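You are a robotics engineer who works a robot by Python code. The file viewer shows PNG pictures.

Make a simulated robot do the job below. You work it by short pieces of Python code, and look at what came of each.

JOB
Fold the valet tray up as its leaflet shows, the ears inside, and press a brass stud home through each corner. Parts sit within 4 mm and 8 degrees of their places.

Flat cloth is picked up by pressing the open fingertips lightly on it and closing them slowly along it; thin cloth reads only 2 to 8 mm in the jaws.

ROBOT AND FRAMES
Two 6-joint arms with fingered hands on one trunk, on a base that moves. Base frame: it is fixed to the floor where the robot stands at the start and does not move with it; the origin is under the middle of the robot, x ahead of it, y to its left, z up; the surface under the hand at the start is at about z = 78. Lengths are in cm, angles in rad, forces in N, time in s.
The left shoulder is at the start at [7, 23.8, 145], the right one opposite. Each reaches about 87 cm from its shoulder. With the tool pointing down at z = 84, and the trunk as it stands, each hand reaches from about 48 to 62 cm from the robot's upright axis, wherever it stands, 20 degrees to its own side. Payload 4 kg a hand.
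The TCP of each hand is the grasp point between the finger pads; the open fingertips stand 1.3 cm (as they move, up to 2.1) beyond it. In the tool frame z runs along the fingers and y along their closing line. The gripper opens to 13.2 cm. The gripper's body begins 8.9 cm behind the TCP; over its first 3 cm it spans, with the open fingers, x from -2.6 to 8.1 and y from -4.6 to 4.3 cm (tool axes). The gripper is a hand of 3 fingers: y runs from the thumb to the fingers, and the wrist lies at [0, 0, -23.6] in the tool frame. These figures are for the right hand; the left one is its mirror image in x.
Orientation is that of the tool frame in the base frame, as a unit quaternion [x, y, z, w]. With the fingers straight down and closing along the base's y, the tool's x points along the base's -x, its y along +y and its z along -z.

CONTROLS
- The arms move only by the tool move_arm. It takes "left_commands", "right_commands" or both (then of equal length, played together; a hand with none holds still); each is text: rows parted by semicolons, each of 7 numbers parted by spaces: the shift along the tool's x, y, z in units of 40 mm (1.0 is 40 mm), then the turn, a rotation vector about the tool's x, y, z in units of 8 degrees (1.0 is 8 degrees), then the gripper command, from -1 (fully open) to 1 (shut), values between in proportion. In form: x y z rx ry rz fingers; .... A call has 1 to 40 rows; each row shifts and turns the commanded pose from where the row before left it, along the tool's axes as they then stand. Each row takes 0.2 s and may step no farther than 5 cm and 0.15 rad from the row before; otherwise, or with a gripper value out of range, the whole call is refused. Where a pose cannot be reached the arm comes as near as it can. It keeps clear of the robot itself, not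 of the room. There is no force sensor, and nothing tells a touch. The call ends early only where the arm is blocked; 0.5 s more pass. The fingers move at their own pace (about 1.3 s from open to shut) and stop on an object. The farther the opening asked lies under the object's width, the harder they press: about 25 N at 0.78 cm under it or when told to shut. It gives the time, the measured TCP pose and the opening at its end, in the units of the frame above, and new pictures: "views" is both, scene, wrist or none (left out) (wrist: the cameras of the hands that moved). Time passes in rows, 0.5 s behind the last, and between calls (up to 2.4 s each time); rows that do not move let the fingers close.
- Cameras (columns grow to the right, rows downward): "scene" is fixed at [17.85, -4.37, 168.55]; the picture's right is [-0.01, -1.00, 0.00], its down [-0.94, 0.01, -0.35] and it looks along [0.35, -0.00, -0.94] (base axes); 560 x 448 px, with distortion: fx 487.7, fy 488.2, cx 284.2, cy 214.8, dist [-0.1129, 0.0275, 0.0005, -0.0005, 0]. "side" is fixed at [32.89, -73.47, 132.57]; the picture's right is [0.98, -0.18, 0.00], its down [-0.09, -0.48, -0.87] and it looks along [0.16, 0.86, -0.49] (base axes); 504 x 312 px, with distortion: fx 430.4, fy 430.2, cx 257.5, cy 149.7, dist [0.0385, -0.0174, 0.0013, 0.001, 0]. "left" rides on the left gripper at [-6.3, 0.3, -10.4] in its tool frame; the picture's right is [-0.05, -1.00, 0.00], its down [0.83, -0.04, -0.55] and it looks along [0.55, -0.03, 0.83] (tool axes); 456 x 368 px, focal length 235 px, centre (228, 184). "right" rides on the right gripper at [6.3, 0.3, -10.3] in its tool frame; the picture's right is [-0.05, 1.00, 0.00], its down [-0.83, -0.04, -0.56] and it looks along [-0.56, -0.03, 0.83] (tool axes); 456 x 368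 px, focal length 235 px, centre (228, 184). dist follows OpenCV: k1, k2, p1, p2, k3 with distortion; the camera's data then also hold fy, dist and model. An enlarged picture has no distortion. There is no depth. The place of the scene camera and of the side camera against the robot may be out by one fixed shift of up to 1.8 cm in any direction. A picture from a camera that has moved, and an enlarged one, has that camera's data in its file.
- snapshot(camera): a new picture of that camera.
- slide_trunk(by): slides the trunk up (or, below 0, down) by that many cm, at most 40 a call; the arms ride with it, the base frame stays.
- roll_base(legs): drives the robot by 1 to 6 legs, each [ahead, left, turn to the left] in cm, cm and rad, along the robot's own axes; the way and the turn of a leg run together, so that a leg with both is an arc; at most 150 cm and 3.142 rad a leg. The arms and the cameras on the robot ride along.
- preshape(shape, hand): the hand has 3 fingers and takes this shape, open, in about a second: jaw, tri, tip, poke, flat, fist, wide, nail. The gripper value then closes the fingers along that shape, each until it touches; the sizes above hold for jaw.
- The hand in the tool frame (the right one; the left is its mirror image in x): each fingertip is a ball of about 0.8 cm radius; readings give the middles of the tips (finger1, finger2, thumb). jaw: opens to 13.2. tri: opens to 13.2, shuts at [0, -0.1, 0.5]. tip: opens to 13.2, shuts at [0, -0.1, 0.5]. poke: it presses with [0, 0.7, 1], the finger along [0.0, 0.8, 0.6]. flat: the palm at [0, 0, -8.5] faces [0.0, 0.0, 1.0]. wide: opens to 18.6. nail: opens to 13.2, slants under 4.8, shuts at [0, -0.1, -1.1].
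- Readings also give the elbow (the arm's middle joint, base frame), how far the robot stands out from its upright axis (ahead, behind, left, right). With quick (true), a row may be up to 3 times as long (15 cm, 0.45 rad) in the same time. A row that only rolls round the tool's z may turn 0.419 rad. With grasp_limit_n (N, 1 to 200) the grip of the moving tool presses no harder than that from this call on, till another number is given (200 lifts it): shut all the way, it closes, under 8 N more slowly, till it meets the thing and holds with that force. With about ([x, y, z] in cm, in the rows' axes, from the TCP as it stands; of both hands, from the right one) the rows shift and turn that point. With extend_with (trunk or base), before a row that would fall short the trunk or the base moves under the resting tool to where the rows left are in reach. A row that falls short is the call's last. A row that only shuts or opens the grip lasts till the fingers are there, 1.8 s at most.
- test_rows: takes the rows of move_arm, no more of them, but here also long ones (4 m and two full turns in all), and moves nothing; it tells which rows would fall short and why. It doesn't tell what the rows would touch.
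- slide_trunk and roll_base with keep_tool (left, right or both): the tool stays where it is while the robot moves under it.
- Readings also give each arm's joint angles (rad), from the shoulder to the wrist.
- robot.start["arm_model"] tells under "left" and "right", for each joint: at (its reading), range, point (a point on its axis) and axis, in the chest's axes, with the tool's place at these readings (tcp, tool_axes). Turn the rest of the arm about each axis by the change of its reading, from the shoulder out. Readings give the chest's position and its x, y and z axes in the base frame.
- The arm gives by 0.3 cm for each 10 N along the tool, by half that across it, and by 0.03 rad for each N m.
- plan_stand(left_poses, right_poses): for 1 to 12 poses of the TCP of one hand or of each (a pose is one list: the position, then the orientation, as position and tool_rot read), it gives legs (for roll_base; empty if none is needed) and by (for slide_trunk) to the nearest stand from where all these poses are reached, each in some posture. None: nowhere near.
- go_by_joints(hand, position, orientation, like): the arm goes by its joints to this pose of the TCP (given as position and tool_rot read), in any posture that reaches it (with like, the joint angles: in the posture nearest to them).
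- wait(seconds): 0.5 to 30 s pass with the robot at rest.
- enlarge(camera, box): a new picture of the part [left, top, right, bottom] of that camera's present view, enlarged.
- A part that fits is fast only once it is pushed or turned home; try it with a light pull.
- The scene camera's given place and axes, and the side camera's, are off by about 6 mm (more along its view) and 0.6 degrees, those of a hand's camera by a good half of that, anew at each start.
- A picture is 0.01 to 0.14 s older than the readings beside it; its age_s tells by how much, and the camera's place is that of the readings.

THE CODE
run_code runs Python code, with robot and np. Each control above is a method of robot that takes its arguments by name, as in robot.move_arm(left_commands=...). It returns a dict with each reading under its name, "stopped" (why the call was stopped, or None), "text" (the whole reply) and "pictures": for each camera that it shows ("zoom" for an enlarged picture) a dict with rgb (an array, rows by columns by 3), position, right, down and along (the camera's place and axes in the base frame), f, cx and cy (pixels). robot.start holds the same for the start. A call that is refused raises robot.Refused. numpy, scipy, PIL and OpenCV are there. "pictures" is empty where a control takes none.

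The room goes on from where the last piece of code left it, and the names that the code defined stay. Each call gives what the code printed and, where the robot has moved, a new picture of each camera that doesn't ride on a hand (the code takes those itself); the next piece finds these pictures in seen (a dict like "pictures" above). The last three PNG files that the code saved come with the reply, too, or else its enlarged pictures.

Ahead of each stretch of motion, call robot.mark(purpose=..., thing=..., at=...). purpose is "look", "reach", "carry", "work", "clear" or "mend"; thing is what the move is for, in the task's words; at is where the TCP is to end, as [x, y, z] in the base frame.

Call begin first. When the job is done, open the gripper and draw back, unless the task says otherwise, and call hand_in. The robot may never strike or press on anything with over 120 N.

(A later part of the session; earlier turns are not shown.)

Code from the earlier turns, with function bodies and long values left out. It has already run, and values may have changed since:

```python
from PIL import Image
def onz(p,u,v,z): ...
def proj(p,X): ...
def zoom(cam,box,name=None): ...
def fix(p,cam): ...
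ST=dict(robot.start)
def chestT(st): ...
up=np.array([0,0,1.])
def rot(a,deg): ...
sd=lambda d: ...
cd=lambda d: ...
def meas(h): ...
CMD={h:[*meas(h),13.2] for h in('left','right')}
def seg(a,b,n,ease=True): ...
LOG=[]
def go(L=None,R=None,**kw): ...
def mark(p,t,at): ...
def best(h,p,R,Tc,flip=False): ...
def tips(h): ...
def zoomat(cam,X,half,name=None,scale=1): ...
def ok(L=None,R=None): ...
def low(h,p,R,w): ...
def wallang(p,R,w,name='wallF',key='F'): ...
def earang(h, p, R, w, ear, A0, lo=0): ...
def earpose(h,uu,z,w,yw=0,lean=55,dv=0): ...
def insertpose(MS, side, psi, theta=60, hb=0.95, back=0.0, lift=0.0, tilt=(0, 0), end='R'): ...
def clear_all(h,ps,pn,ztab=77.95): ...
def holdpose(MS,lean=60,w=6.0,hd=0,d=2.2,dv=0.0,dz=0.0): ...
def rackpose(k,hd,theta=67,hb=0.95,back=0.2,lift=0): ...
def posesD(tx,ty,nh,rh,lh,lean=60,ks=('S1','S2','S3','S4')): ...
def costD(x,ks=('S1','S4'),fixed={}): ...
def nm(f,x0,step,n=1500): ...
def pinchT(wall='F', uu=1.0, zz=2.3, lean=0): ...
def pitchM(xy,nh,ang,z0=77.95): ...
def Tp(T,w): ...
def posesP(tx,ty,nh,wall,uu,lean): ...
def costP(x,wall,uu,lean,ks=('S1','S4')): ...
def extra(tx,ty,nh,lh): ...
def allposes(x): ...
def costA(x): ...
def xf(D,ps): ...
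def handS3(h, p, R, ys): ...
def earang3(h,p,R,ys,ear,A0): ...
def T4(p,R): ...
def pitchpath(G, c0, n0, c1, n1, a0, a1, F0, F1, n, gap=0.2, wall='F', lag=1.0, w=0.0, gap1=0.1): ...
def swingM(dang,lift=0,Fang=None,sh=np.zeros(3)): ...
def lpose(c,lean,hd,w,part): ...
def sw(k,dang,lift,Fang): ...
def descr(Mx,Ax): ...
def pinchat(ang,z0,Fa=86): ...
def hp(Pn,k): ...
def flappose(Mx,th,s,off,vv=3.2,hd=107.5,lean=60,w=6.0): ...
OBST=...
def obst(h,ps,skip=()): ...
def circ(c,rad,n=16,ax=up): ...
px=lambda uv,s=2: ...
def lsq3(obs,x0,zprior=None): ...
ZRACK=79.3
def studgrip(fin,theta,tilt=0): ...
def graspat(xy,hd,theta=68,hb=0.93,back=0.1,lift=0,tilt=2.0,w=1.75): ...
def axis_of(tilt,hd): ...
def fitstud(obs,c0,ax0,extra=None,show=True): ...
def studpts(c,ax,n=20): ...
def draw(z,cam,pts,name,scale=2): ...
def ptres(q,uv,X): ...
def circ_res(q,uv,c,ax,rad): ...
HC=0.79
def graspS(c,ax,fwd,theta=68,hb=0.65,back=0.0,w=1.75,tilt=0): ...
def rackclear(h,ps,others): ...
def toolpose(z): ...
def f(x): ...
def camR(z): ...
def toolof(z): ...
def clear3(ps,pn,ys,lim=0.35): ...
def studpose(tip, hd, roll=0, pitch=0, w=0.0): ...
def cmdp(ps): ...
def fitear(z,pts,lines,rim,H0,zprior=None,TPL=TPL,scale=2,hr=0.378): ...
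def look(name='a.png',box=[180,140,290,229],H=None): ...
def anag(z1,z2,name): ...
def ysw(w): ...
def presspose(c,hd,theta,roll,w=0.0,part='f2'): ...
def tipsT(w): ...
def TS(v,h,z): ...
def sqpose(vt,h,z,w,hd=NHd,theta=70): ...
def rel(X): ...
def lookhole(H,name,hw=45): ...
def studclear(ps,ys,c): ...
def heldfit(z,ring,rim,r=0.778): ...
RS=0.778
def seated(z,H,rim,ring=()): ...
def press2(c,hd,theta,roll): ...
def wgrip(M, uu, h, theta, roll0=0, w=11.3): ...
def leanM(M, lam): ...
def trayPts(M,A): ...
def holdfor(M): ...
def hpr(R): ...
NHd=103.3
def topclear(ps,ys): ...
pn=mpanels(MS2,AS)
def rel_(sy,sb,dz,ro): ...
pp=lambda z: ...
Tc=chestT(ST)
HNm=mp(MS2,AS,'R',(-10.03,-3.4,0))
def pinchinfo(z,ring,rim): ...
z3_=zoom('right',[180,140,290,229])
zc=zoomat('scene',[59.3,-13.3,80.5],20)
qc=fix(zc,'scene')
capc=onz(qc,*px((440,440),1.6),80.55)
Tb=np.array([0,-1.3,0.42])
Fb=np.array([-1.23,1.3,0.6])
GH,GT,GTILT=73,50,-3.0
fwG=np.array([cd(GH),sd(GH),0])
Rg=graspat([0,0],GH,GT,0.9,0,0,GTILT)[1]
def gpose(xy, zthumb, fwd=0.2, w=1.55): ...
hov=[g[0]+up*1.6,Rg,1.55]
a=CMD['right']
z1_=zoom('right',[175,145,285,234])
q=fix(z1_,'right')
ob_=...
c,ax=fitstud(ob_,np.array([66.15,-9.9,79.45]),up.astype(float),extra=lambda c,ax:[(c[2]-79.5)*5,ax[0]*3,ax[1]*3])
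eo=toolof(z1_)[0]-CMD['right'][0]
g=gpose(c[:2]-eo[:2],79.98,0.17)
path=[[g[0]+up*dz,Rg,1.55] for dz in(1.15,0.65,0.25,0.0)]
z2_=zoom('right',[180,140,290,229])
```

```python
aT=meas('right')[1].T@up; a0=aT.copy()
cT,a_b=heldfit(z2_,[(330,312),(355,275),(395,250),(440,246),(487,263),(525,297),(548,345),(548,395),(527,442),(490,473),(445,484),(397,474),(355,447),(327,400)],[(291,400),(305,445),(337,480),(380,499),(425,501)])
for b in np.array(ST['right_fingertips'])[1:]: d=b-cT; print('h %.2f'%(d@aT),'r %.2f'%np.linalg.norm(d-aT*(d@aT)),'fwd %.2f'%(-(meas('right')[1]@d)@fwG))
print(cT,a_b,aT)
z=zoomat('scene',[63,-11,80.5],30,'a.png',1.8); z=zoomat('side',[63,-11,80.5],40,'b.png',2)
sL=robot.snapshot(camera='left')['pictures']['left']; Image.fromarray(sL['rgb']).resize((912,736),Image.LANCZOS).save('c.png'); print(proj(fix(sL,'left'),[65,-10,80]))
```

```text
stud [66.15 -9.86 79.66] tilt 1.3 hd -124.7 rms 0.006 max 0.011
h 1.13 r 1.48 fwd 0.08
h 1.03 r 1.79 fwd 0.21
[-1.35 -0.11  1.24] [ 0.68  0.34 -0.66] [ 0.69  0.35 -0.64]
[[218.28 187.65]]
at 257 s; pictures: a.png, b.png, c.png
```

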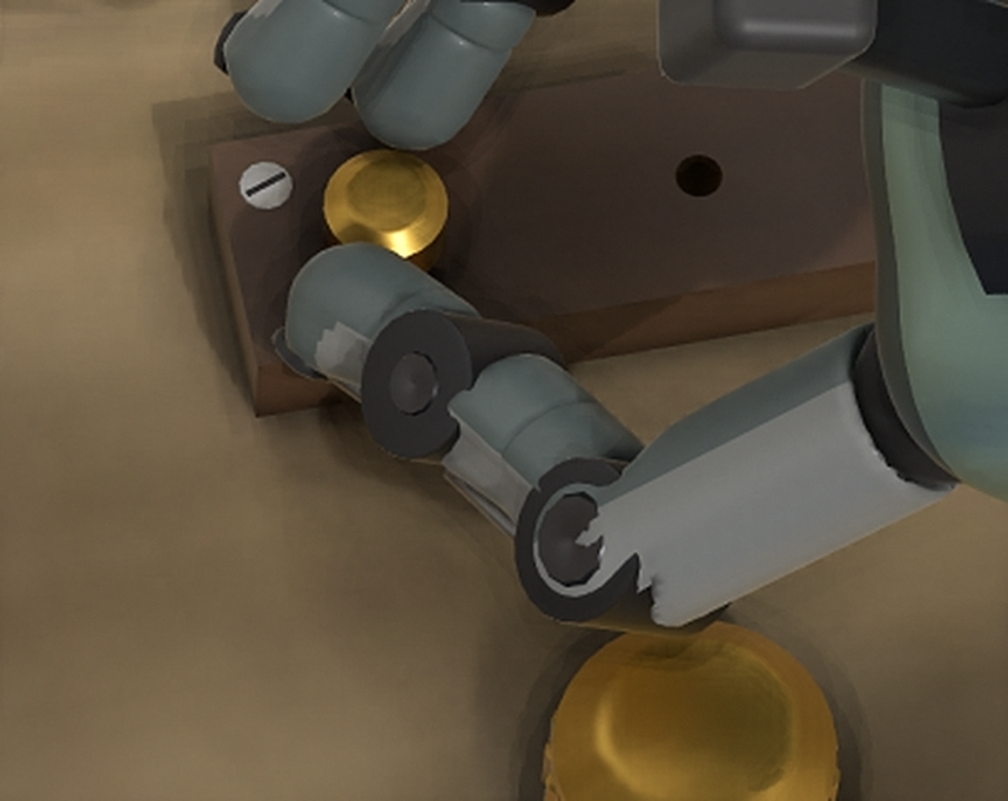

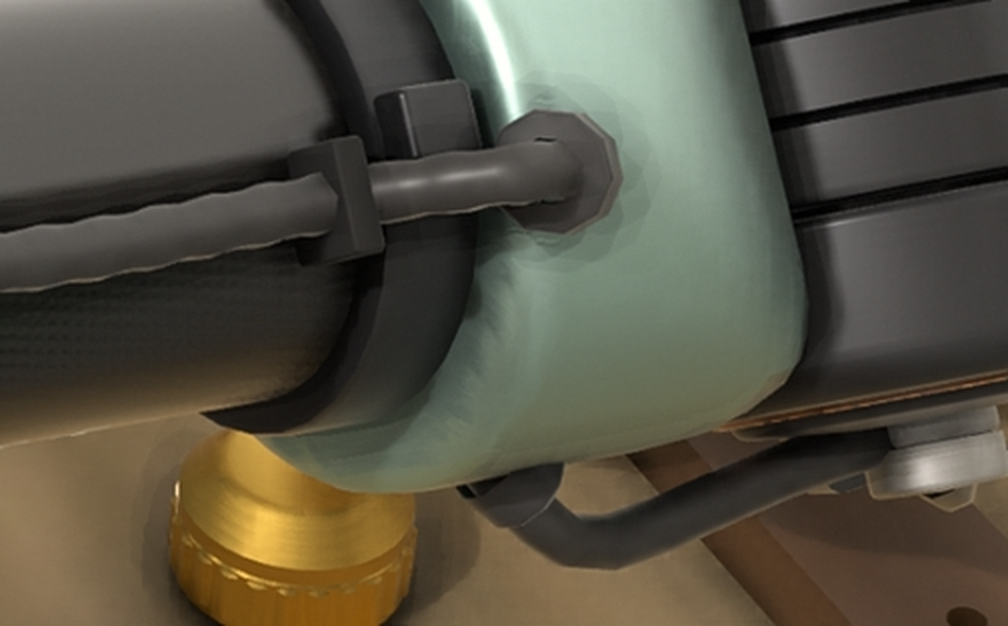

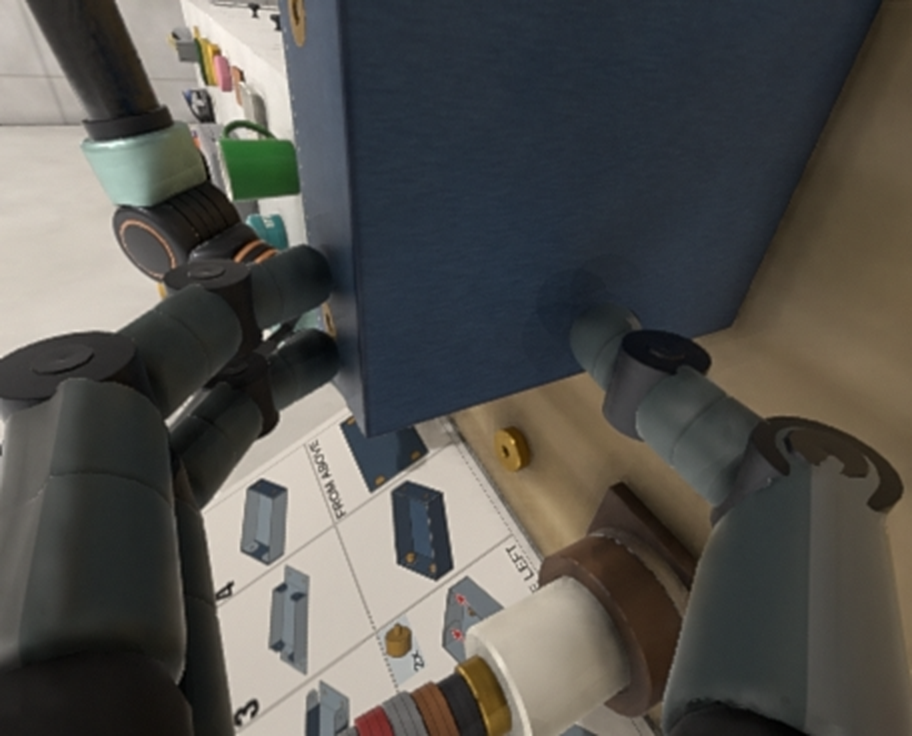

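```python
def geo(c,a,T,F):
    a=np.array(a)/np.linalg.norm(a); out=[]; rr=[]
    for b in(T,F): d=np.array(b)-c; h=d@a; rv=d-a*h; rr.append(rv/np.linalg.norm(rv)); out.append('h %.2f r %.2f'%(h,np.linalg.norm(rv)))
    print(out,'off-diameter %.1f'%(180-np.degrees(np.arccos(rr[0]@rr[1]))))
aT=toolof(z3_)[1].T@up
c3,a3=heldfit(z3_,[(340,238),(375,220),(415,218),(460,232),(500,268),(523,310),(307,385),(325,418),(360,443),(405,457),(450,455),(490,433)],[(279,415),(297,445),(330,470),(375,479),(420,474)]); print(c3,a3,aT)
print('fail2',end=' '); geo(c3,aT,[-0.02,-1.36,0.43],[-1.23,1.23,0.62])
print('S3',end=' '); geo(np.array([-1.24,-0.09,1.34]),[0.785,0.33,-0.52],[-0.01,-1.14,0.38],[-1.25,1.49,0.63])
print('S2',end=' '); geo(np.array([-1.33,-0.15,0.96]),[0.86,0.32,-0.41],[0.02,-1.45,0.43],[-1.2,1.29,0.62])
print('S2 later',end=' '); geo(np.array([-1.3,-0.1,0.88]),[0.85,0.34,-0.41],[0.0,-1.19,0.4],[-1.2,1.37,0.69])
print('S4',end=' '); geo(np.array([-1.2,-0.01,1.15]),[0.88,0.34,-0.32],[0.0,-1.2,0.46],[-1.27,1.39,0.65])
Tc=chestT(ST)
for th in(60,63,66,70):
    for hd in(34,40,46,54,62,68,74):
        ps=graspat([66.15,-9.85],hd,th,1.0,0.15,0,1.0,1.6); m=best('right',ps[0],ps[1],Tc)[1]
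        print(th,hd,'m %.2f'%m,[o for o in obst('right',ps,('S1','S2','S3','S4')) if o[2]=='cap'],rackclear('right',[ps[0]-up*0.15,ps[1],1.6],[]))
```

```text
stud [66.18 -9.9  79.57] tilt 4.8 hd -26.9 rms 0.008 max 0.015
[-1.07 -0.26  1.12] [ 0.68  0.34 -0.65] [ 0.72  0.26 -0.64]
fail2 ['h 0.92 r 1.40', 'h 0.60 r 1.46'] off-diameter 11.6
S3 ['h 1.12 r 1.51', 'h 0.88 r 1.49'] off-diameter 28.2
S2 ['h 0.96 r 1.70', 'h 0.71 r 1.31'] off-diameter 7.6
S2 later ['h 0.93 r 1.50', 'h 0.66 r 1.33'] off-diameter 0.4
S4 ['h 0.88 r 1.60', 'h 0.58 r 1.37'] off-diameter 29.7
60 34 m 0.28 [(1.74, 't2', 'cap')] {'f20tip': 0.09, 't0tip': -0.07, 't0': 0.07, 'f2nail': -0.07, 'tnail': -0.27}
60 40 m 0.31 [(1.29, 't2', 'cap')] {'f20tip': 0.09, 't0tip': -0.07, 't0': 0.07, 'f2nail': -0.07, 'tnail': -0.27}
60 46 m 0.37 [(0.87, 't2', 'cap')] {'f20tip': 0.09, 't0tip': -0.07, 't0': 0.08, 'f2nail': -0.02, 'tnail': -0.27}
60 54 m 0.48 [(0.39, 't2', 'cap')] {'f20tip': 0.09, 't0tip': -0.07, 't0': 0.11, 'f2nail': 0.13, 'tnail': -0.27}
60 62 m 0.63 [(0.18, 't2', 'cap')] {'f20tip': 0.09, 't0tip': -0.07, 't0': 0.15, 'tnail': -0.27}
60 68 m 0.51 [(0.17, 't2', 'cap')] {'f20tip': 0.09, 't0tip': -0.07, 'tnail': -0.15}
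60 74 m 0.24 [(0.17, 't2', 'cap')] {'f20tip': 0.09, 't0tip': -0.07, 'tnail': -0.01}
63 34 m 0.20 [(1.44, 't2', 'cap')] {'f20tip': 0.09, 't0tip': -0.08, 't0': 0.04, 'f2nail': -0.03, 'tnail': -0.24}
63 40 m 0.24 [(0.99, 't2', 'cap')] {'f20tip': 0.09, 't0tip': -0.08, 't0': 0.04, 'f2nail': -0.03, 'tnail': -0.24}
63 46 m 0.32 [(0.6, 't2', 'cap')] {'f20tip': 0.09, 't0tip': -0.08, 't0': 0.05, 'f2nail': 0.02, 'tnail': -0.24}
63 54 m 0.45 [(0.15, 't2', 'cap')] {'f20tip': 0.09, 't0tip': -0.08, 't0': 0.08, 'tnail': -0.24}
63 62 m 0.61 [(-0.07, 't2', 'cap')] {'f20tip': 0.09, 't0tip': -0.08, 't0': 0.12, 'tnail': -0.24}
63 68 m 0.46 [(-0.07, 't2', 'cap')] {'f20tip': 0.09, 't0tip': -0.08, 't0': 0.15, 'tnail': -0.18}
63 74 m 0.07 [(-0.07, 't2', 'cap')] {'f20tip': 0.09, 't0tip': -0.07, 'tnail': -0.04}
66 34 m 0.13 [(1.14, 't2', 'cap')] {'f20tip': 0.09, 't0tip': -0.08, 't0': 0.02, 'f2nail': 0.01, 'tnail': -0.21}
66 40 m 0.18 [(0.71, 't2', 'cap')] {'f20tip': 0.09, 't0tip': -0.08, 't0': 0.02, 'f2nail': 0.01, 'tnail': -0.21}
66 46 m 0.27 [(0.35, 't2', 'cap')] {'f20tip': 0.09, 't0tip': -0.08, 't0': 0.03, 'f2nail': 0.06, 'tnail': -0.21}
66 54 m 0.43 [(-0.07, 't2', 'cap')] {'f20tip': 0.09, 't0tip': -0.08, 't0': 0.06, 'tnail': -0.21}
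66 62 m 0.59 [(-0.32, 't2', 'cap')] {'f20tip': 0.09, 't0tip': -0.08, 't0': 0.1, 'tnail': -0.21}
66 68 m 0.39 [(-0.32, 't2', 'cap')] {'f20tip': 0.09, 't0tip': -0.08, 't0': 0.13, 'tnail': -0.21}
66 74 m -0.44 [(-0.32, 't2', 'cap')] {'f20tip': 0.09, 't0tip': -0.07, 't0': 0.14, 'tnail': -0.06}
70 34 m 0.03 [(0.74, 't2', 'cap')] {'f20tip': 0.09, 't0tip': -0.08, 't0': -0.02, 'f2nail': 0.06, 'tnail': -0.17}
70 40 m 0.12 [(0.32, 't2', 'cap')] {'f20tip': 0.09, 't0tip': -0.08, 't0': -0.02, 'f2nail': 0.06, 'tnail': -0.17}
70 46 m 0.24 [(-0.02, 't2', 'cap')] {'f20tip': 0.09, 't0tip': -0.08, 't0': -0.01, 'f2nail': 0.13, 'tnail': -0.17}
70 54 m 0.43 [(-0.35, 't2', 'cap')] {'f20tip': 0.09, 't0tip': -0.08, 't0': 0.02, 'tnail': -0.17}
70 62 m 0.51 [(-0.65, 't2', 'cap')] {'f20tip': 0.09, 't0tip': -0.08, 't0': 0.07, 'tnail': -0.17}
70 68 m 0.26 [(-0.65, 't2', 'cap')] {'f20tip': 0.09, 't0tip': -0.08, 't0': 0.09, 'tnail': -0.17}
70 74 m -0.67 [(-0.65, 't2', 'cap')] {'f20tip': 0.09, 't0tip': -0.08, 't0': 0.11, 'tnail': -0.09}
at 257 s; pictures: none, as the robot has not moved
```

```python
a=CMD['right']; aT=a0.copy()
path=[[a[0]+up*0.05,a[1],0.0],[a[0]+up*0.15,a[1],0.0],[a[0]+up*0.25,a[1],0.0],[a[0]+up*0.35-np.array([0.03,0,0]),a[1],0.0]]+[[a[0]+up*dz-np.array([0.08,0,0]),a[1],0.0] for dz in(0.5,0.68,0.88)]
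r=go(None,path,views='none',grasp_limit_n=5); print(tips('right')[:,2]-ZRACK)
z4_=zoom('right',[180,140,290,229]); Image.fromarray(np.clip(z4_['rgb']*1.2,0,255).astype(np.uint8)).resize((912,736),Image.LANCZOS).save('a.png'); anag(z2_,z4_,'c.png')
```

```text
t 258.7 stopped None
  left [42.79, 5.2, 90.81] [0.857, 0.115, 0.068, 0.497] w 5.96 [[-1.27, 3.85, 0.44], [1.17, 3.81, 0.54], [0.04, -3.98, 0.32]] [0.874, -0.272, 0.0, 0.52, 0.873, -1.548, -1.742]
  right [65.71, -9.79, 81.53] [0.608, 0.673, 0.393, -0.15] w 0.81 [[1.17, 0.39, 0.36], [-1.16, 1.21, 0.42], [0.08, -1.1, 0.24]] [0.503, 0.452, 0.0, 0.867, 1.213, -0.984, -0.133]
  left meas-cmd [ 0.13 -0.3   0.38] [-0.2  -0.19 -0.14]
  right meas-cmd [ 0.24 -0.01 -0.16] [-0.36  0.22  0.11]
   ["right joints allow a turn about the tool's z of: [3.142, -2.793]", 'chest position: [-10.85, -15.03, 127.92]']
[2.93 1.59 1.75]
at 259 s; pictures: scene, side, a.png, c.png
```

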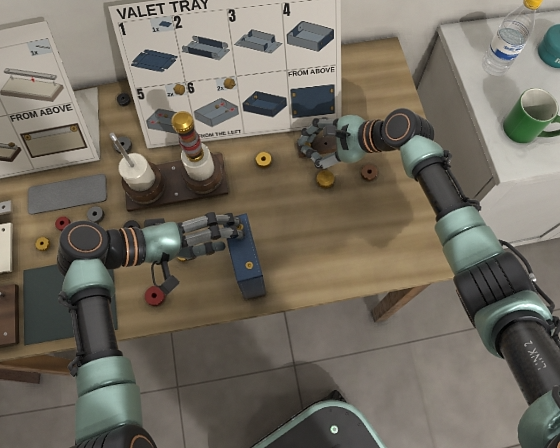

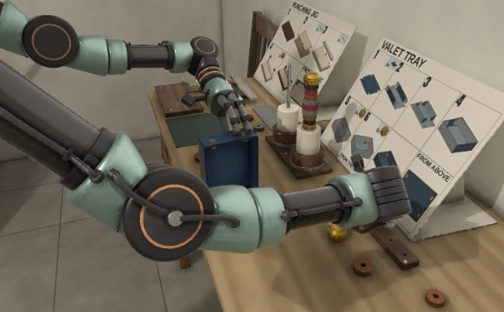

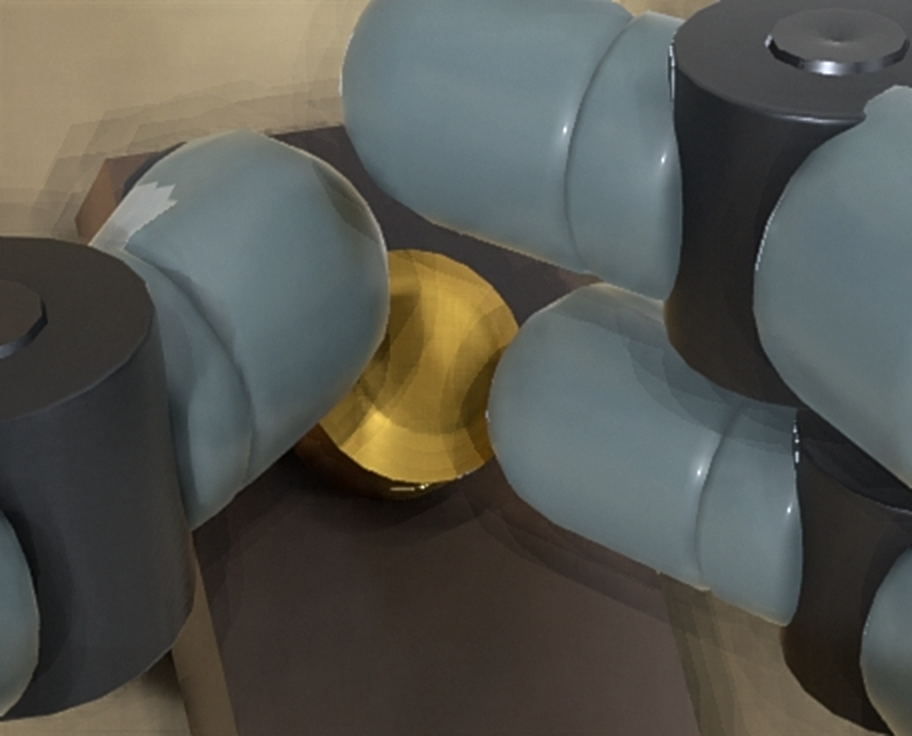

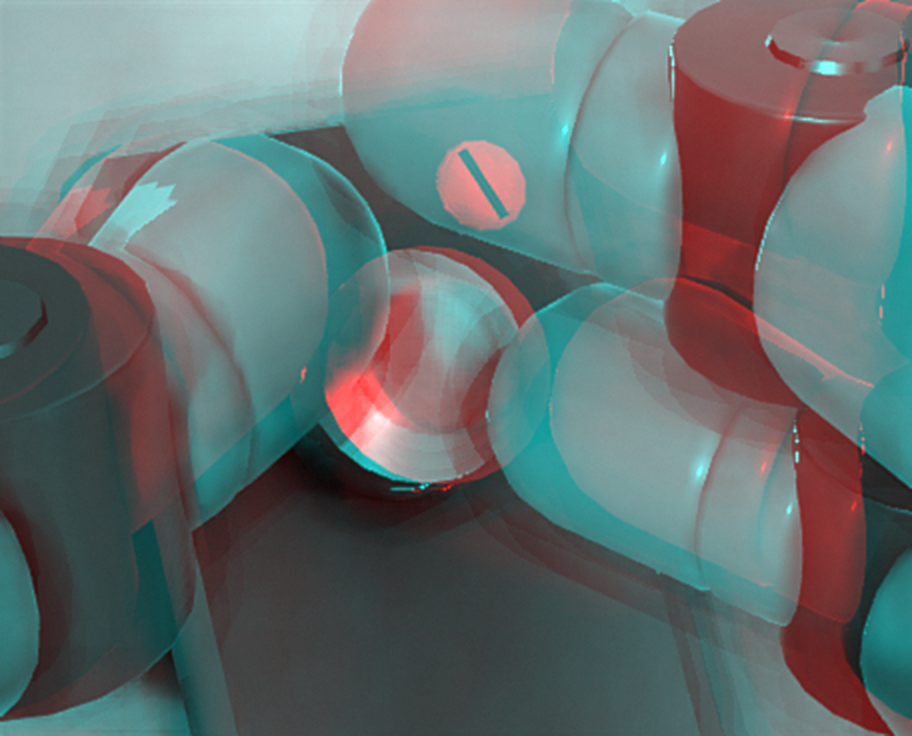

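```python
GH,GT,GTILT=68,58.5,2.0; fwG=np.array([cd(GH),sd(GH),0]); Rg=graspat([0,0],GH,GT,0.9,0,0,GTILT)[1]; aG=Rg.T@up
def gpose2(xy,cTw,z,w=1.65):
    p=np.array([xy[0],xy[1],z])-Rg@cTw; return [p,Rg,w]
cW=np.array([-1.24,-0.03,1.34])-(Rg.T@fwG)*0.17; print(cW); geo(cW,aG,[0,-1.2,0.4],[-1.24,1.45,0.6])
g=gpose2(np.array([66.17,-9.85])-[0.15,0],cW,79.45); a=CMD['right']; hov=[g[0]+up*1.2,Rg,1.65]
print(a[0],g[0],obst('right',g,('S1','S2','S3','S4'))[:3],best('right',g[0],Rg,Tc)[1])
path=[[a[0]+up*0.1,a[1],1.65]]+seg([a[0]+up*0.1,a[1],1.65],hov,3)
assert ok(None,path)
mark('mend','brass stud',g[0])
r=go(None,path,views='none')
z1_=zoom('right',[175,145,285,234]); print(toolof(z1_)[0]-CMD['right'][0]); draw(z1_,'right',studpts(np.array([66.17,-9.85,79.45]),up),'a.png')
```

```text
[-1.32 -0.06  1.2 ]
['h 1.13 r 1.55', 'h 0.83 r 1.40'] off-diameter 16.6
[65.47 -9.78 81.69] [ 65.51 -10.03  81.15] [(0.15, 'f2nail', 'rack'), (0.38, 't1', 'cap'), (1.28, 'tnail', 'table')] 0.551832103104074
t 260.8 stopped None
  left [42.79, 5.2, 90.82] [0.857, 0.115, 0.068, 0.498] w 5.95 [[-1.27, 3.85, 0.44], [1.17, 3.81, 0.54], [0.04, -3.98, 0.32]] [0.874, -0.271, 0.0, 0.52, 0.874, -1.548, -1.742]
  right [65.45, -10.0, 82.13] [0.628, 0.608, 0.445, -0.193] w 1.54 [[1.22, 1.59, 0.54], [-1.16, 1.6, 0.46], [-0.04, -1.71, 0.41]] [0.445, 0.475, 0.0, 0.869, 1.447, -0.913, -0.164]
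  left meas-cmd [ 0.13 -0.3   0.39] [-0.29 -0.2  -0.15]
  right meas-cmd [-0.06  0.03 -0.22] [-0.42  0.09  0.02]
   ["right joints allow a turn about the tool's z of: [3.142, -2.793]", 'chest position: [-10.86, -15.04, 127.92]']
[ 0.03 -0.1  -0.06]
at 261 s; pictures: scene, side, a.png
```

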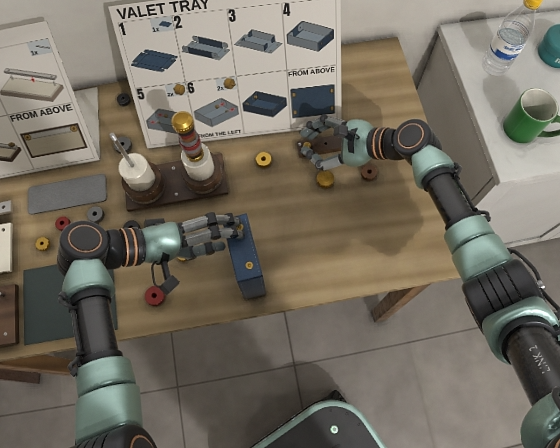

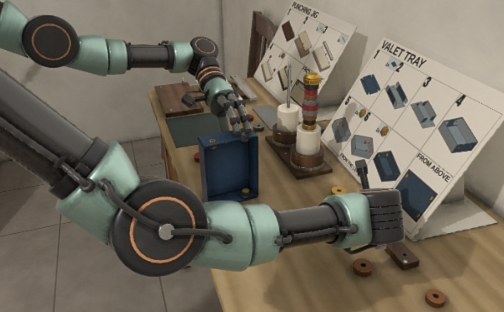

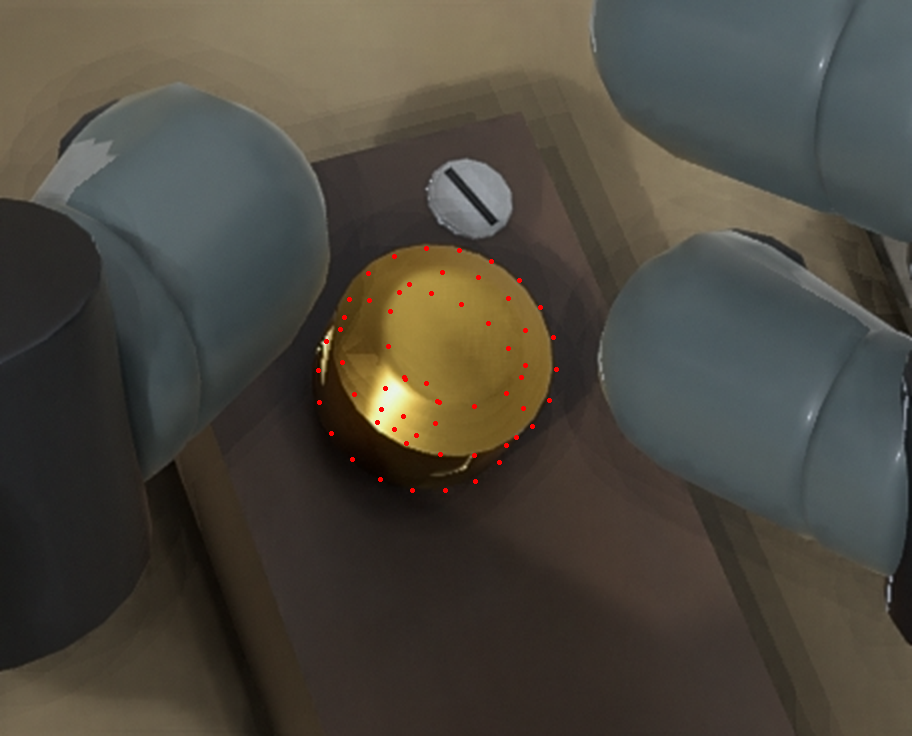

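```python
eo=toolof(z1_)[0]-CMD['right'][0]; g=gpose2(np.array([66.14,-9.83])-eo[:2],cW,79.45); g[0][2]=80.88; print(g[0])
zs=zoomat('side',[40.5,2,79.5],42,'b.png',2)
path=[[g[0]+up*dz,Rg,1.65] for dz in(1.0,0.55,0.2,0.0)]
assert ok(None,path)
r=go(None,path,views='none'); print(tips('right')[:,2]-ZRACK)
z2_=zoom('right',[180,140,290,229]); Image.fromarray(np.clip(z2_['rgb']*1.2,0,255).astype(np.uint8)).resize((912,736),Image.LANCZOS).save('a.png'); print(toolof(z2_)[0]-CMD['right'][0])
z=zoomat('scene',[63,-11,80.5],30,'c.png',1.8)
```

```text
[65.6  -9.91 80.88]
t 262.0 stopped None
  left [42.67, 5.12, 90.89] [0.857, 0.116, 0.069, 0.497] w 5.95 [[-1.27, 3.85, 0.44], [1.17, 3.81, 0.54], [0.04, -3.98, 0.32]] [0.878, -0.271, 0.0, 0.513, 0.874, -1.545, -1.744]
  right [65.55, -9.71, 81.21] [0.627, 0.607, 0.447, -0.196] w 1.56 [[1.22, 1.59, 0.54], [-1.18, 1.61, 0.64], [-0.07, -1.59, 0.39]] [0.483, 0.454, 0.0, 0.773, 1.477, -0.909, -0.243]
  left meas-cmd [ 0.01 -0.38  0.46] [-0.19 -0.23  0.02]
  right meas-cmd [-0.05  0.2   0.33] [0.01 0.12 0.13]
   ["right joints allow a turn about the tool's z of: [3.142, -2.618]", 'chest position: [-11.09, -14.97, 127.99]']
[3.07 1.11 1.18]
[0.08 0.08 0.39]
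at 262 s; pictures: scene, side, b.png, a.png, c.png
```

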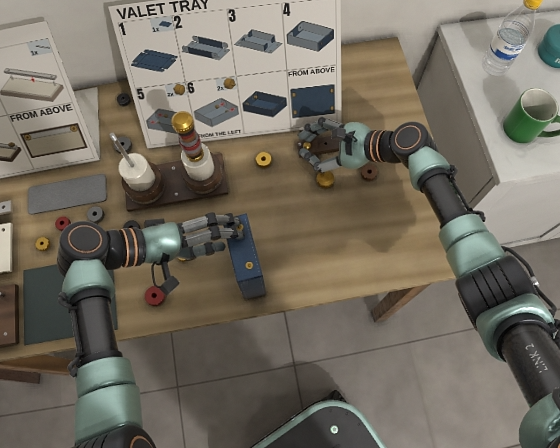

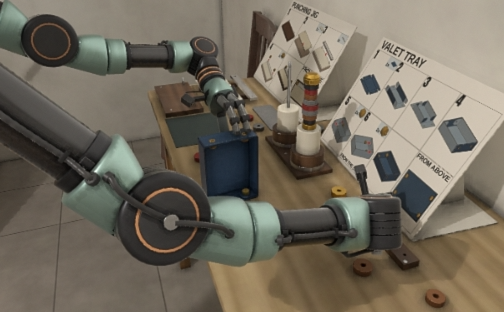

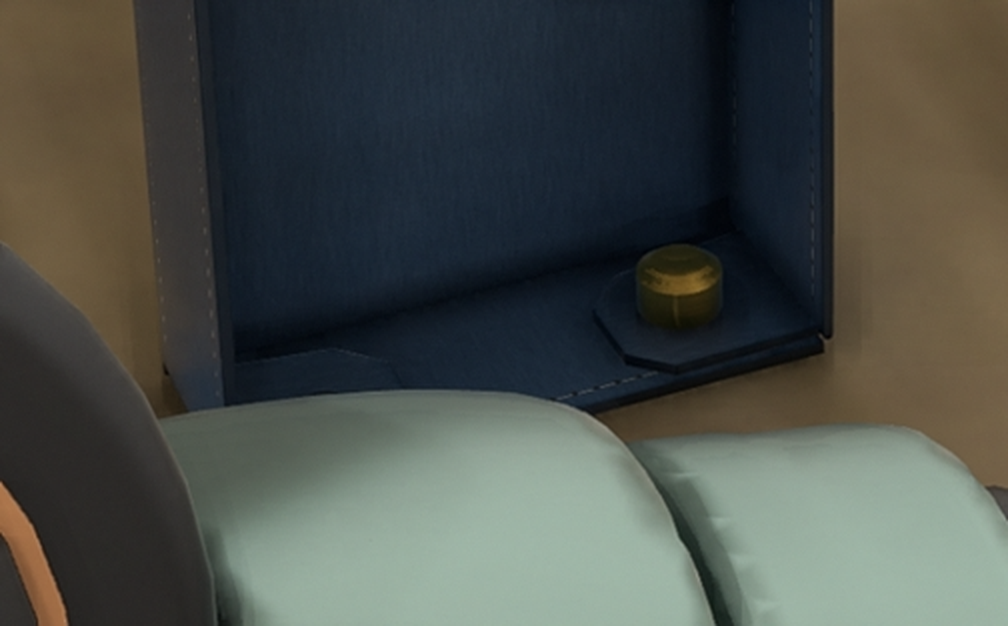

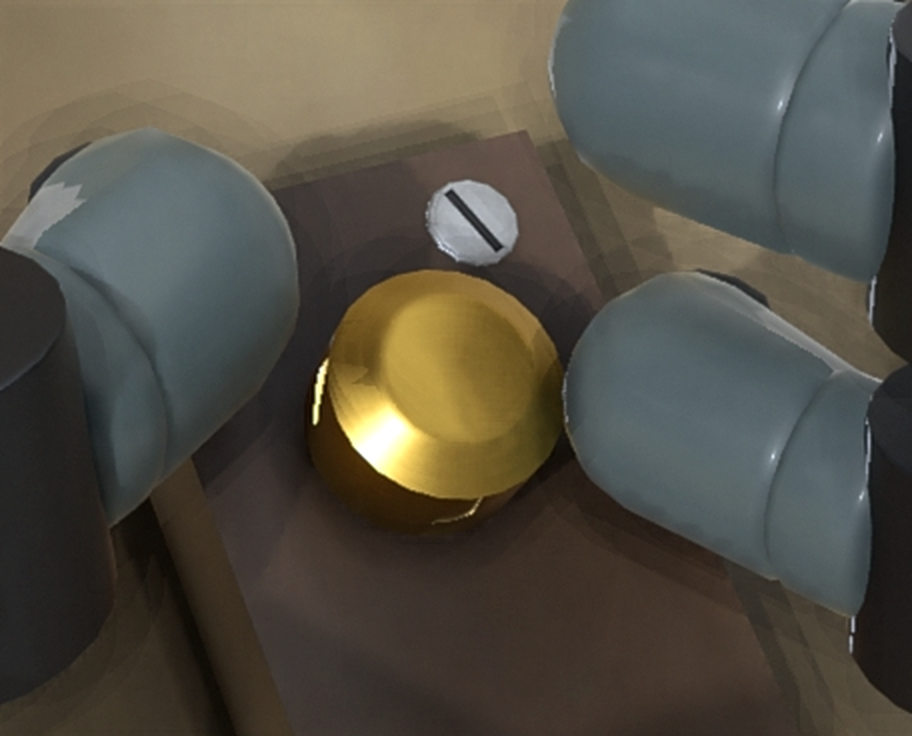

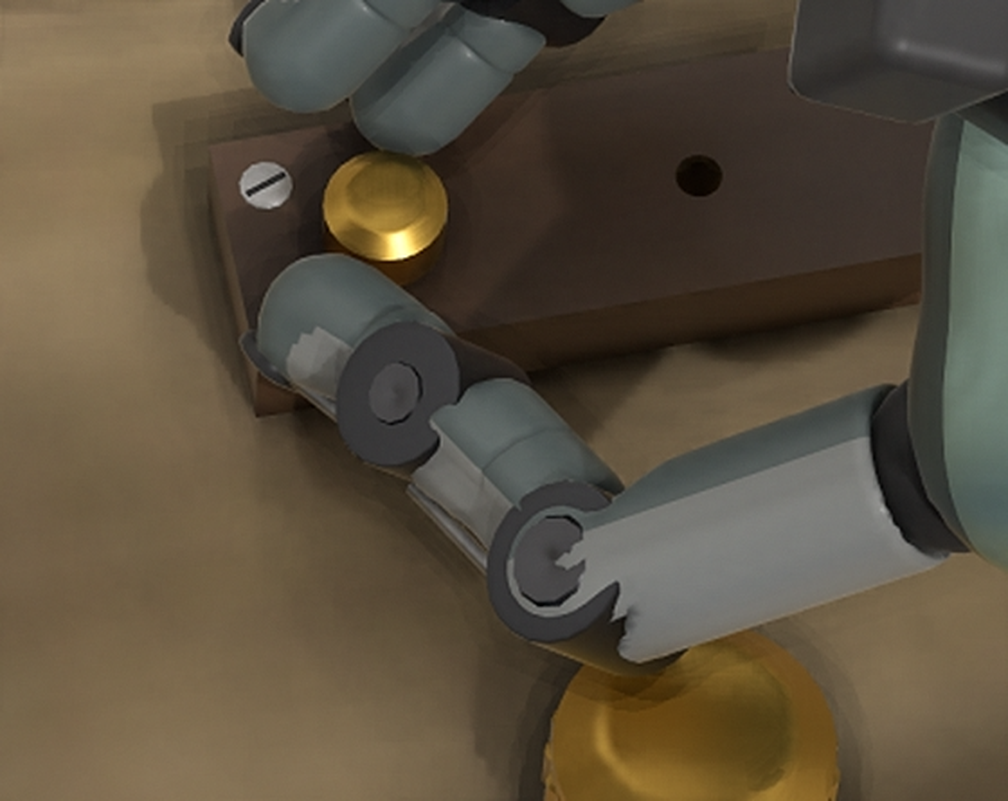

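```python
aT=meas('right')[1].T@up; a0=aT.copy()
cT,a_b=heldfit(z2_,[(329,355),(343,315),(378,283),(425,270),(472,276),(517,299),(551,338),(562,420),(543,465),(505,492),(460,498),(412,488),(366,460),(336,415)],[(309,430),(320,478),(352,513),(395,531),(440,533)])
print(cT,a_b,aT); geo(cT,aT,*np.array(ST['right_fingertips'])[[2,1]]); geo(cT,aT,[0,-1.2,0.4],[-1.24,1.5,0.6])
for b in np.array([[-1.24,1.5,0.6],[0,-1.2,0.4]]): print('fwd %.2f'%(-(meas('right')[1]@(b-cT))@fwG))
```

```text
stud [66.19 -9.92 79.6 ] tilt 1.5 hd -139.3 rms 0.011 max 0.031
[-1.46  0.    0.96] [ 0.79  0.28 -0.54] [ 0.8   0.3  -0.52]
['h 0.93 r 1.98', 'h 0.87 r 1.42'] off-diameter 3.5
['h 1.10 r 1.63', 'h 0.81 r 1.33'] off-diameter 3.7
fwd -0.07
fwd -0.02
at 262 s; pictures: none, as the robot has not moved
```

```python
a=CMD['right']; yh=Rg[:,1]*[1,1,0]; d=-fwG*0.2+yh*0.05
path=[[a[0]+up*0.35+d*0.2,a[1],1.65],[a[0]+up*0.42+d,a[1],1.65],[a[0]+up*0.1+d,a[1],1.65],[a[0]+d-up*0.03,a[1],1.65],[a[0]+d-up*0.03,a[1],0.0],[a[0]+d+up*0.03,a[1],0.0]]
assert ok(None,path)
r=go(None,path,views='none'); print(tips('right')[:,2]-ZRACK)
z3_=zoom('right',[180,140,290,229]); Image.fromarray(np.clip(z3_['rgb']*1.2,0,255).astype(np.uint8)).resize((912,736),Image.LANCZOS).save('a.png'); print(toolof(z3_)[0]-CMD['right'][0]); anag(z2_,z3_,'b.png')
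```

```text
t 264.0 stopped None
  left [42.69, 5.15, 90.87] [0.857, 0.116, 0.069, 0.497] w 5.95 [[-1.27, 3.85, 0.44], [1.17, 3.81, 0.54], [0.04, -3.98, 0.32]] [0.876, -0.272, 0.0, 0.517, 0.873, -1.546, -1.742]
  right [65.69, -9.81, 80.93] [0.626, 0.608, 0.448, -0.196] w 0.78 [[1.21, 0.58, 0.41], [-1.21, 1.55, 0.5], [-0.01, -1.21, 0.26]] [0.485, 0.457, 0.0, 0.766, 1.484, -0.908, -0.257]
  left meas-cmd [ 0.03 -0.35  0.44] [-0.19 -0.23  0.02]
  right meas-cmd [0.12 0.29 0.02] [ 0.05 -0.02  0.25]
   ["right joints allow a turn about the tool's z of: [3.142, -2.618]", 'chest position: [-11.04, -14.93, 127.98]']
[2.56 0.87 1.12]
[0.24 0.18 0.31]
at 264 s; pictures: scene, side, a.png, b.png
```

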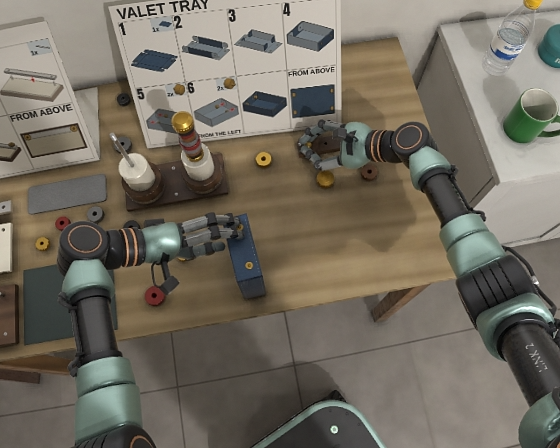

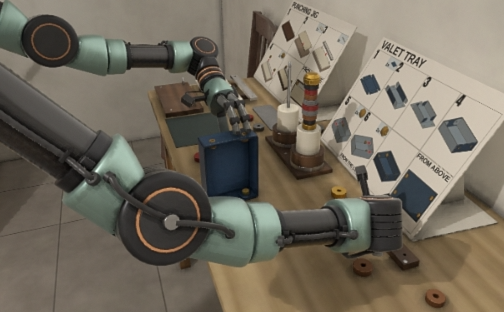

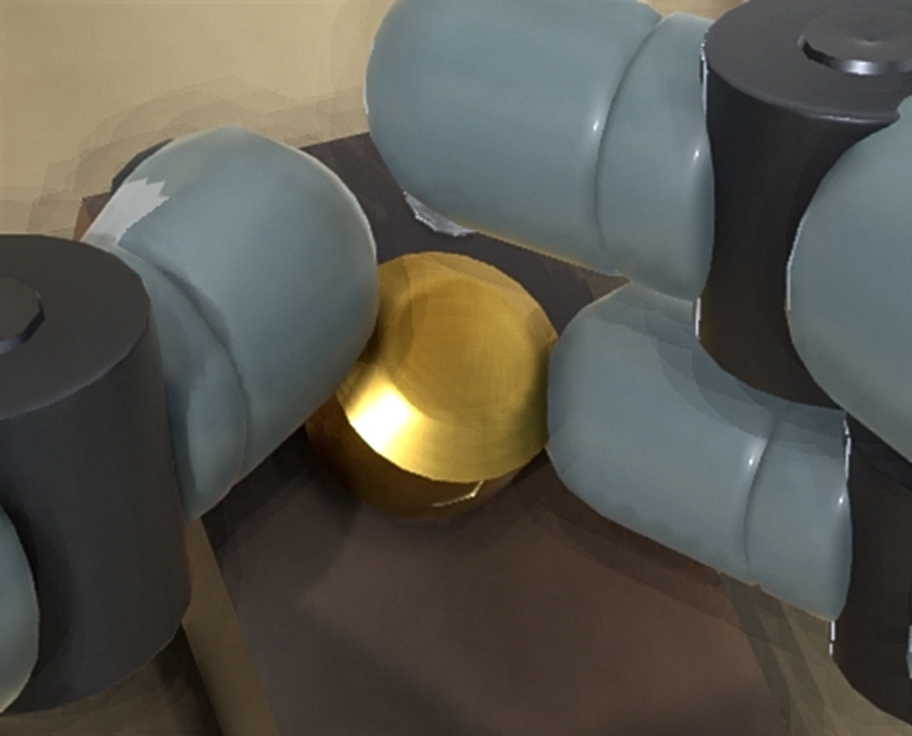

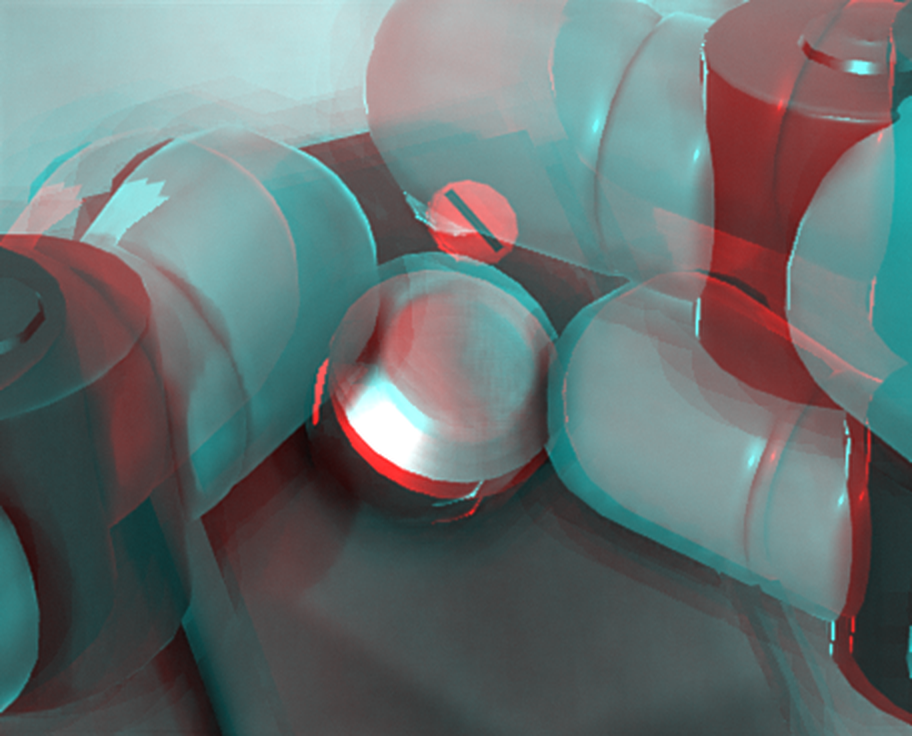

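```python
a=CMD['right']
path=[[a[0]+up*dz,a[1],0.0] for dz in(0.2,0.5,1.0,1.6)]
mark('carry','brass stud',studpose(HNm,NHd+43)[0])
r=go(None,path,views='none'); print(tips('right')[:,2]-ZRACK)
z4_=zoom('right',[180,140,290,229]); Image.fromarray(np.clip(z4_['rgb']*1.2,0,255).astype(np.uint8)).resize((912,736),Image.LANCZOS).save('a.png'); anag(z3_,z4_,'c.png')
```

```text
t 265.3 stopped None
  left [42.77, 5.21, 90.79] [0.857, 0.115, 0.068, 0.498] w 5.91 [[-1.18, 3.82, 0.64], [1.17, 3.81, 0.54], [0.04, -3.98, 0.32]] [0.874, -0.271, 0.0, 0.518, 0.874, -1.548, -1.744]
  right [65.65, -9.93, 82.28] [0.628, 0.608, 0.445, -0.194] w 0.32 [[1.23, 0.52, 0.51], [-1.2, 0.96, 0.42], [-0.02, -0.94, 0.31]] [0.449, 0.473, 0.0, 0.864, 1.449, -0.915, -0.166]
  left meas-cmd [ 0.11 -0.29  0.36] [-0.29 -0.2  -0.15]
  right meas-cmd [ 0.08  0.17 -0.23] [-0.35  0.16  0.07]
   ["right joints allow a turn about the tool's z of: [3.142, -2.793]", 'chest position: [-10.84, -14.97, 128.08]']
[3.84 2.09 2.52]
at 265 s; pictures: scene, side, a.png, c.png
```

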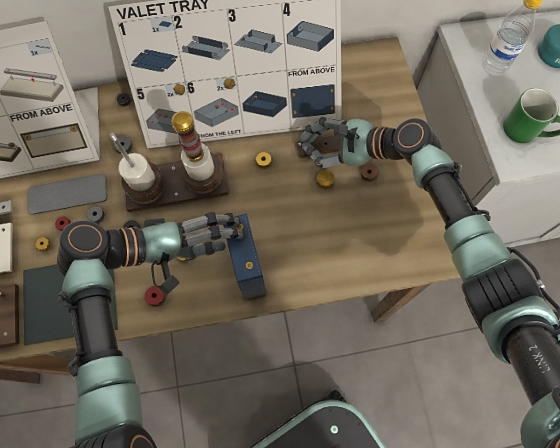

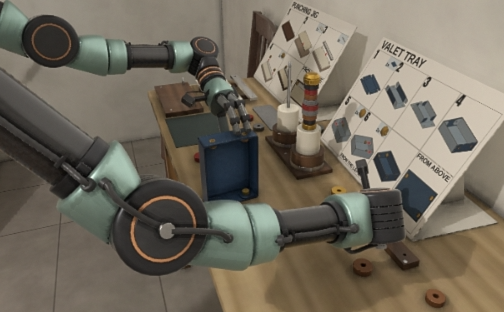

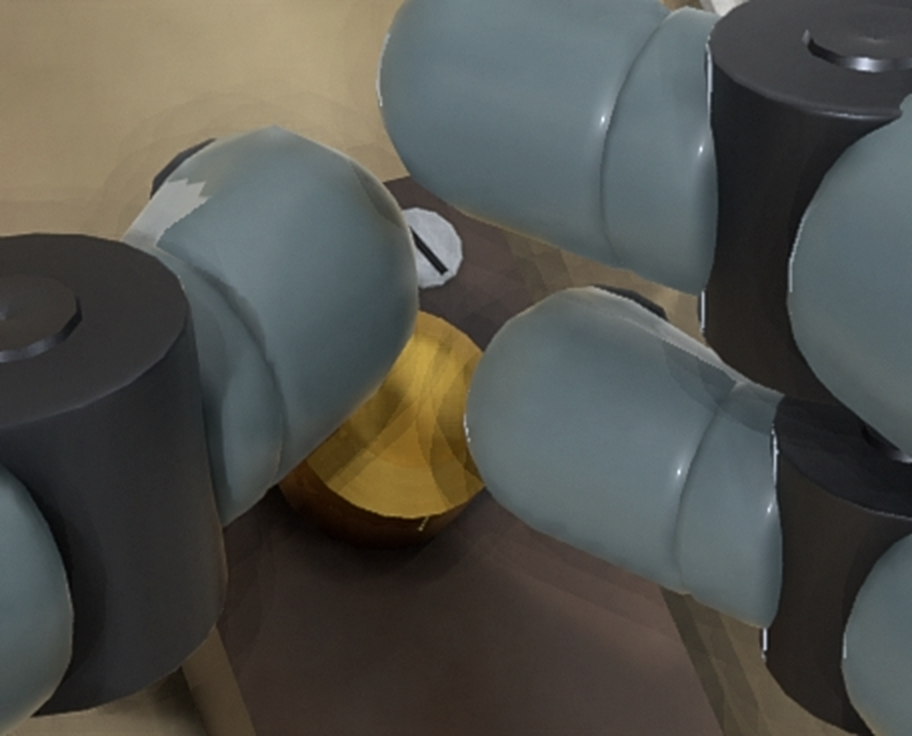

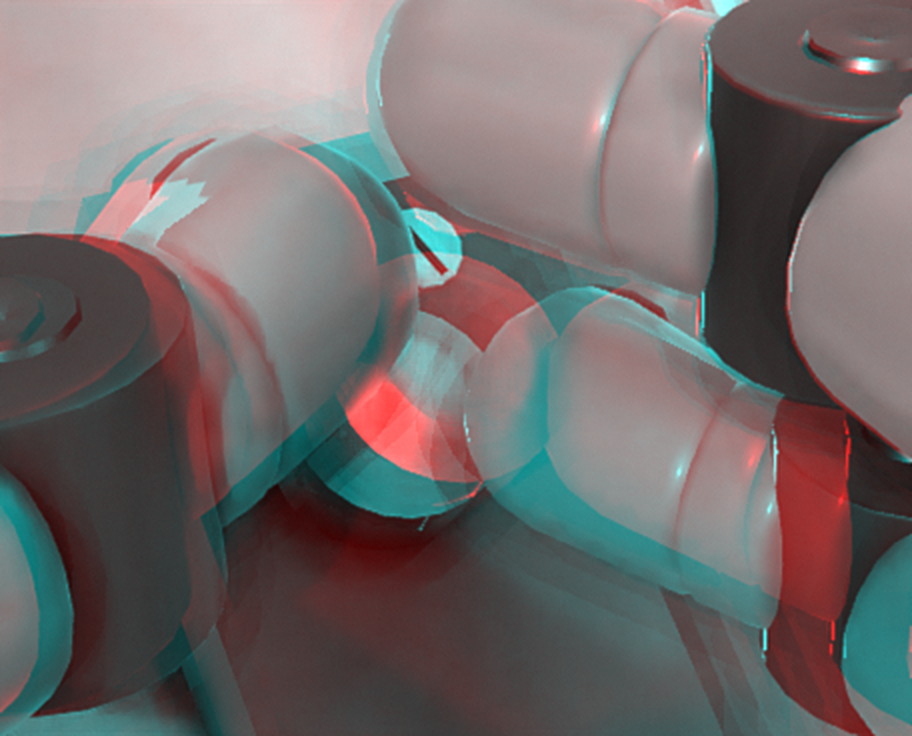

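```python
z5_=zoom('right',[180,140,290,229]); Image.fromarray(np.clip(z5_['rgb']*1.4,0,255).astype(np.uint8)).resize((912,736),Image.LANCZOS).save('a.png')
z=zoomat('scene',[65.5,-10,80.5],22,'c.png',1.8); z=zoomat('side',[66,-10,80.5],42,'b.png',2)
print([l for l in LOG[-1].split('\n') if 'right' in l])
```

```text
['right_position: [65.65, -9.93, 82.28]', 'right_tool_rot: [0.628, 0.608, 0.445, -0.194]', 'right_grip_width: 0.32', 'right_shape: wide', 'right_fingertips: [[1.23, 0.52, 0.51], [-1.2, 0.96, 0.42], [-0.02, -0.94, 0.31]]', 'right_joint angles: [0.449, 0.473, 0.0, 0.864, 1.449, -0.915, -0.166]', 'right_elbow: [27.66, -35.28, 103.58]', "right joints allow a turn about the tool's z of: [3.142, -2.793]"]
at 265 s; pictures: a.png, c.png, b.png
```

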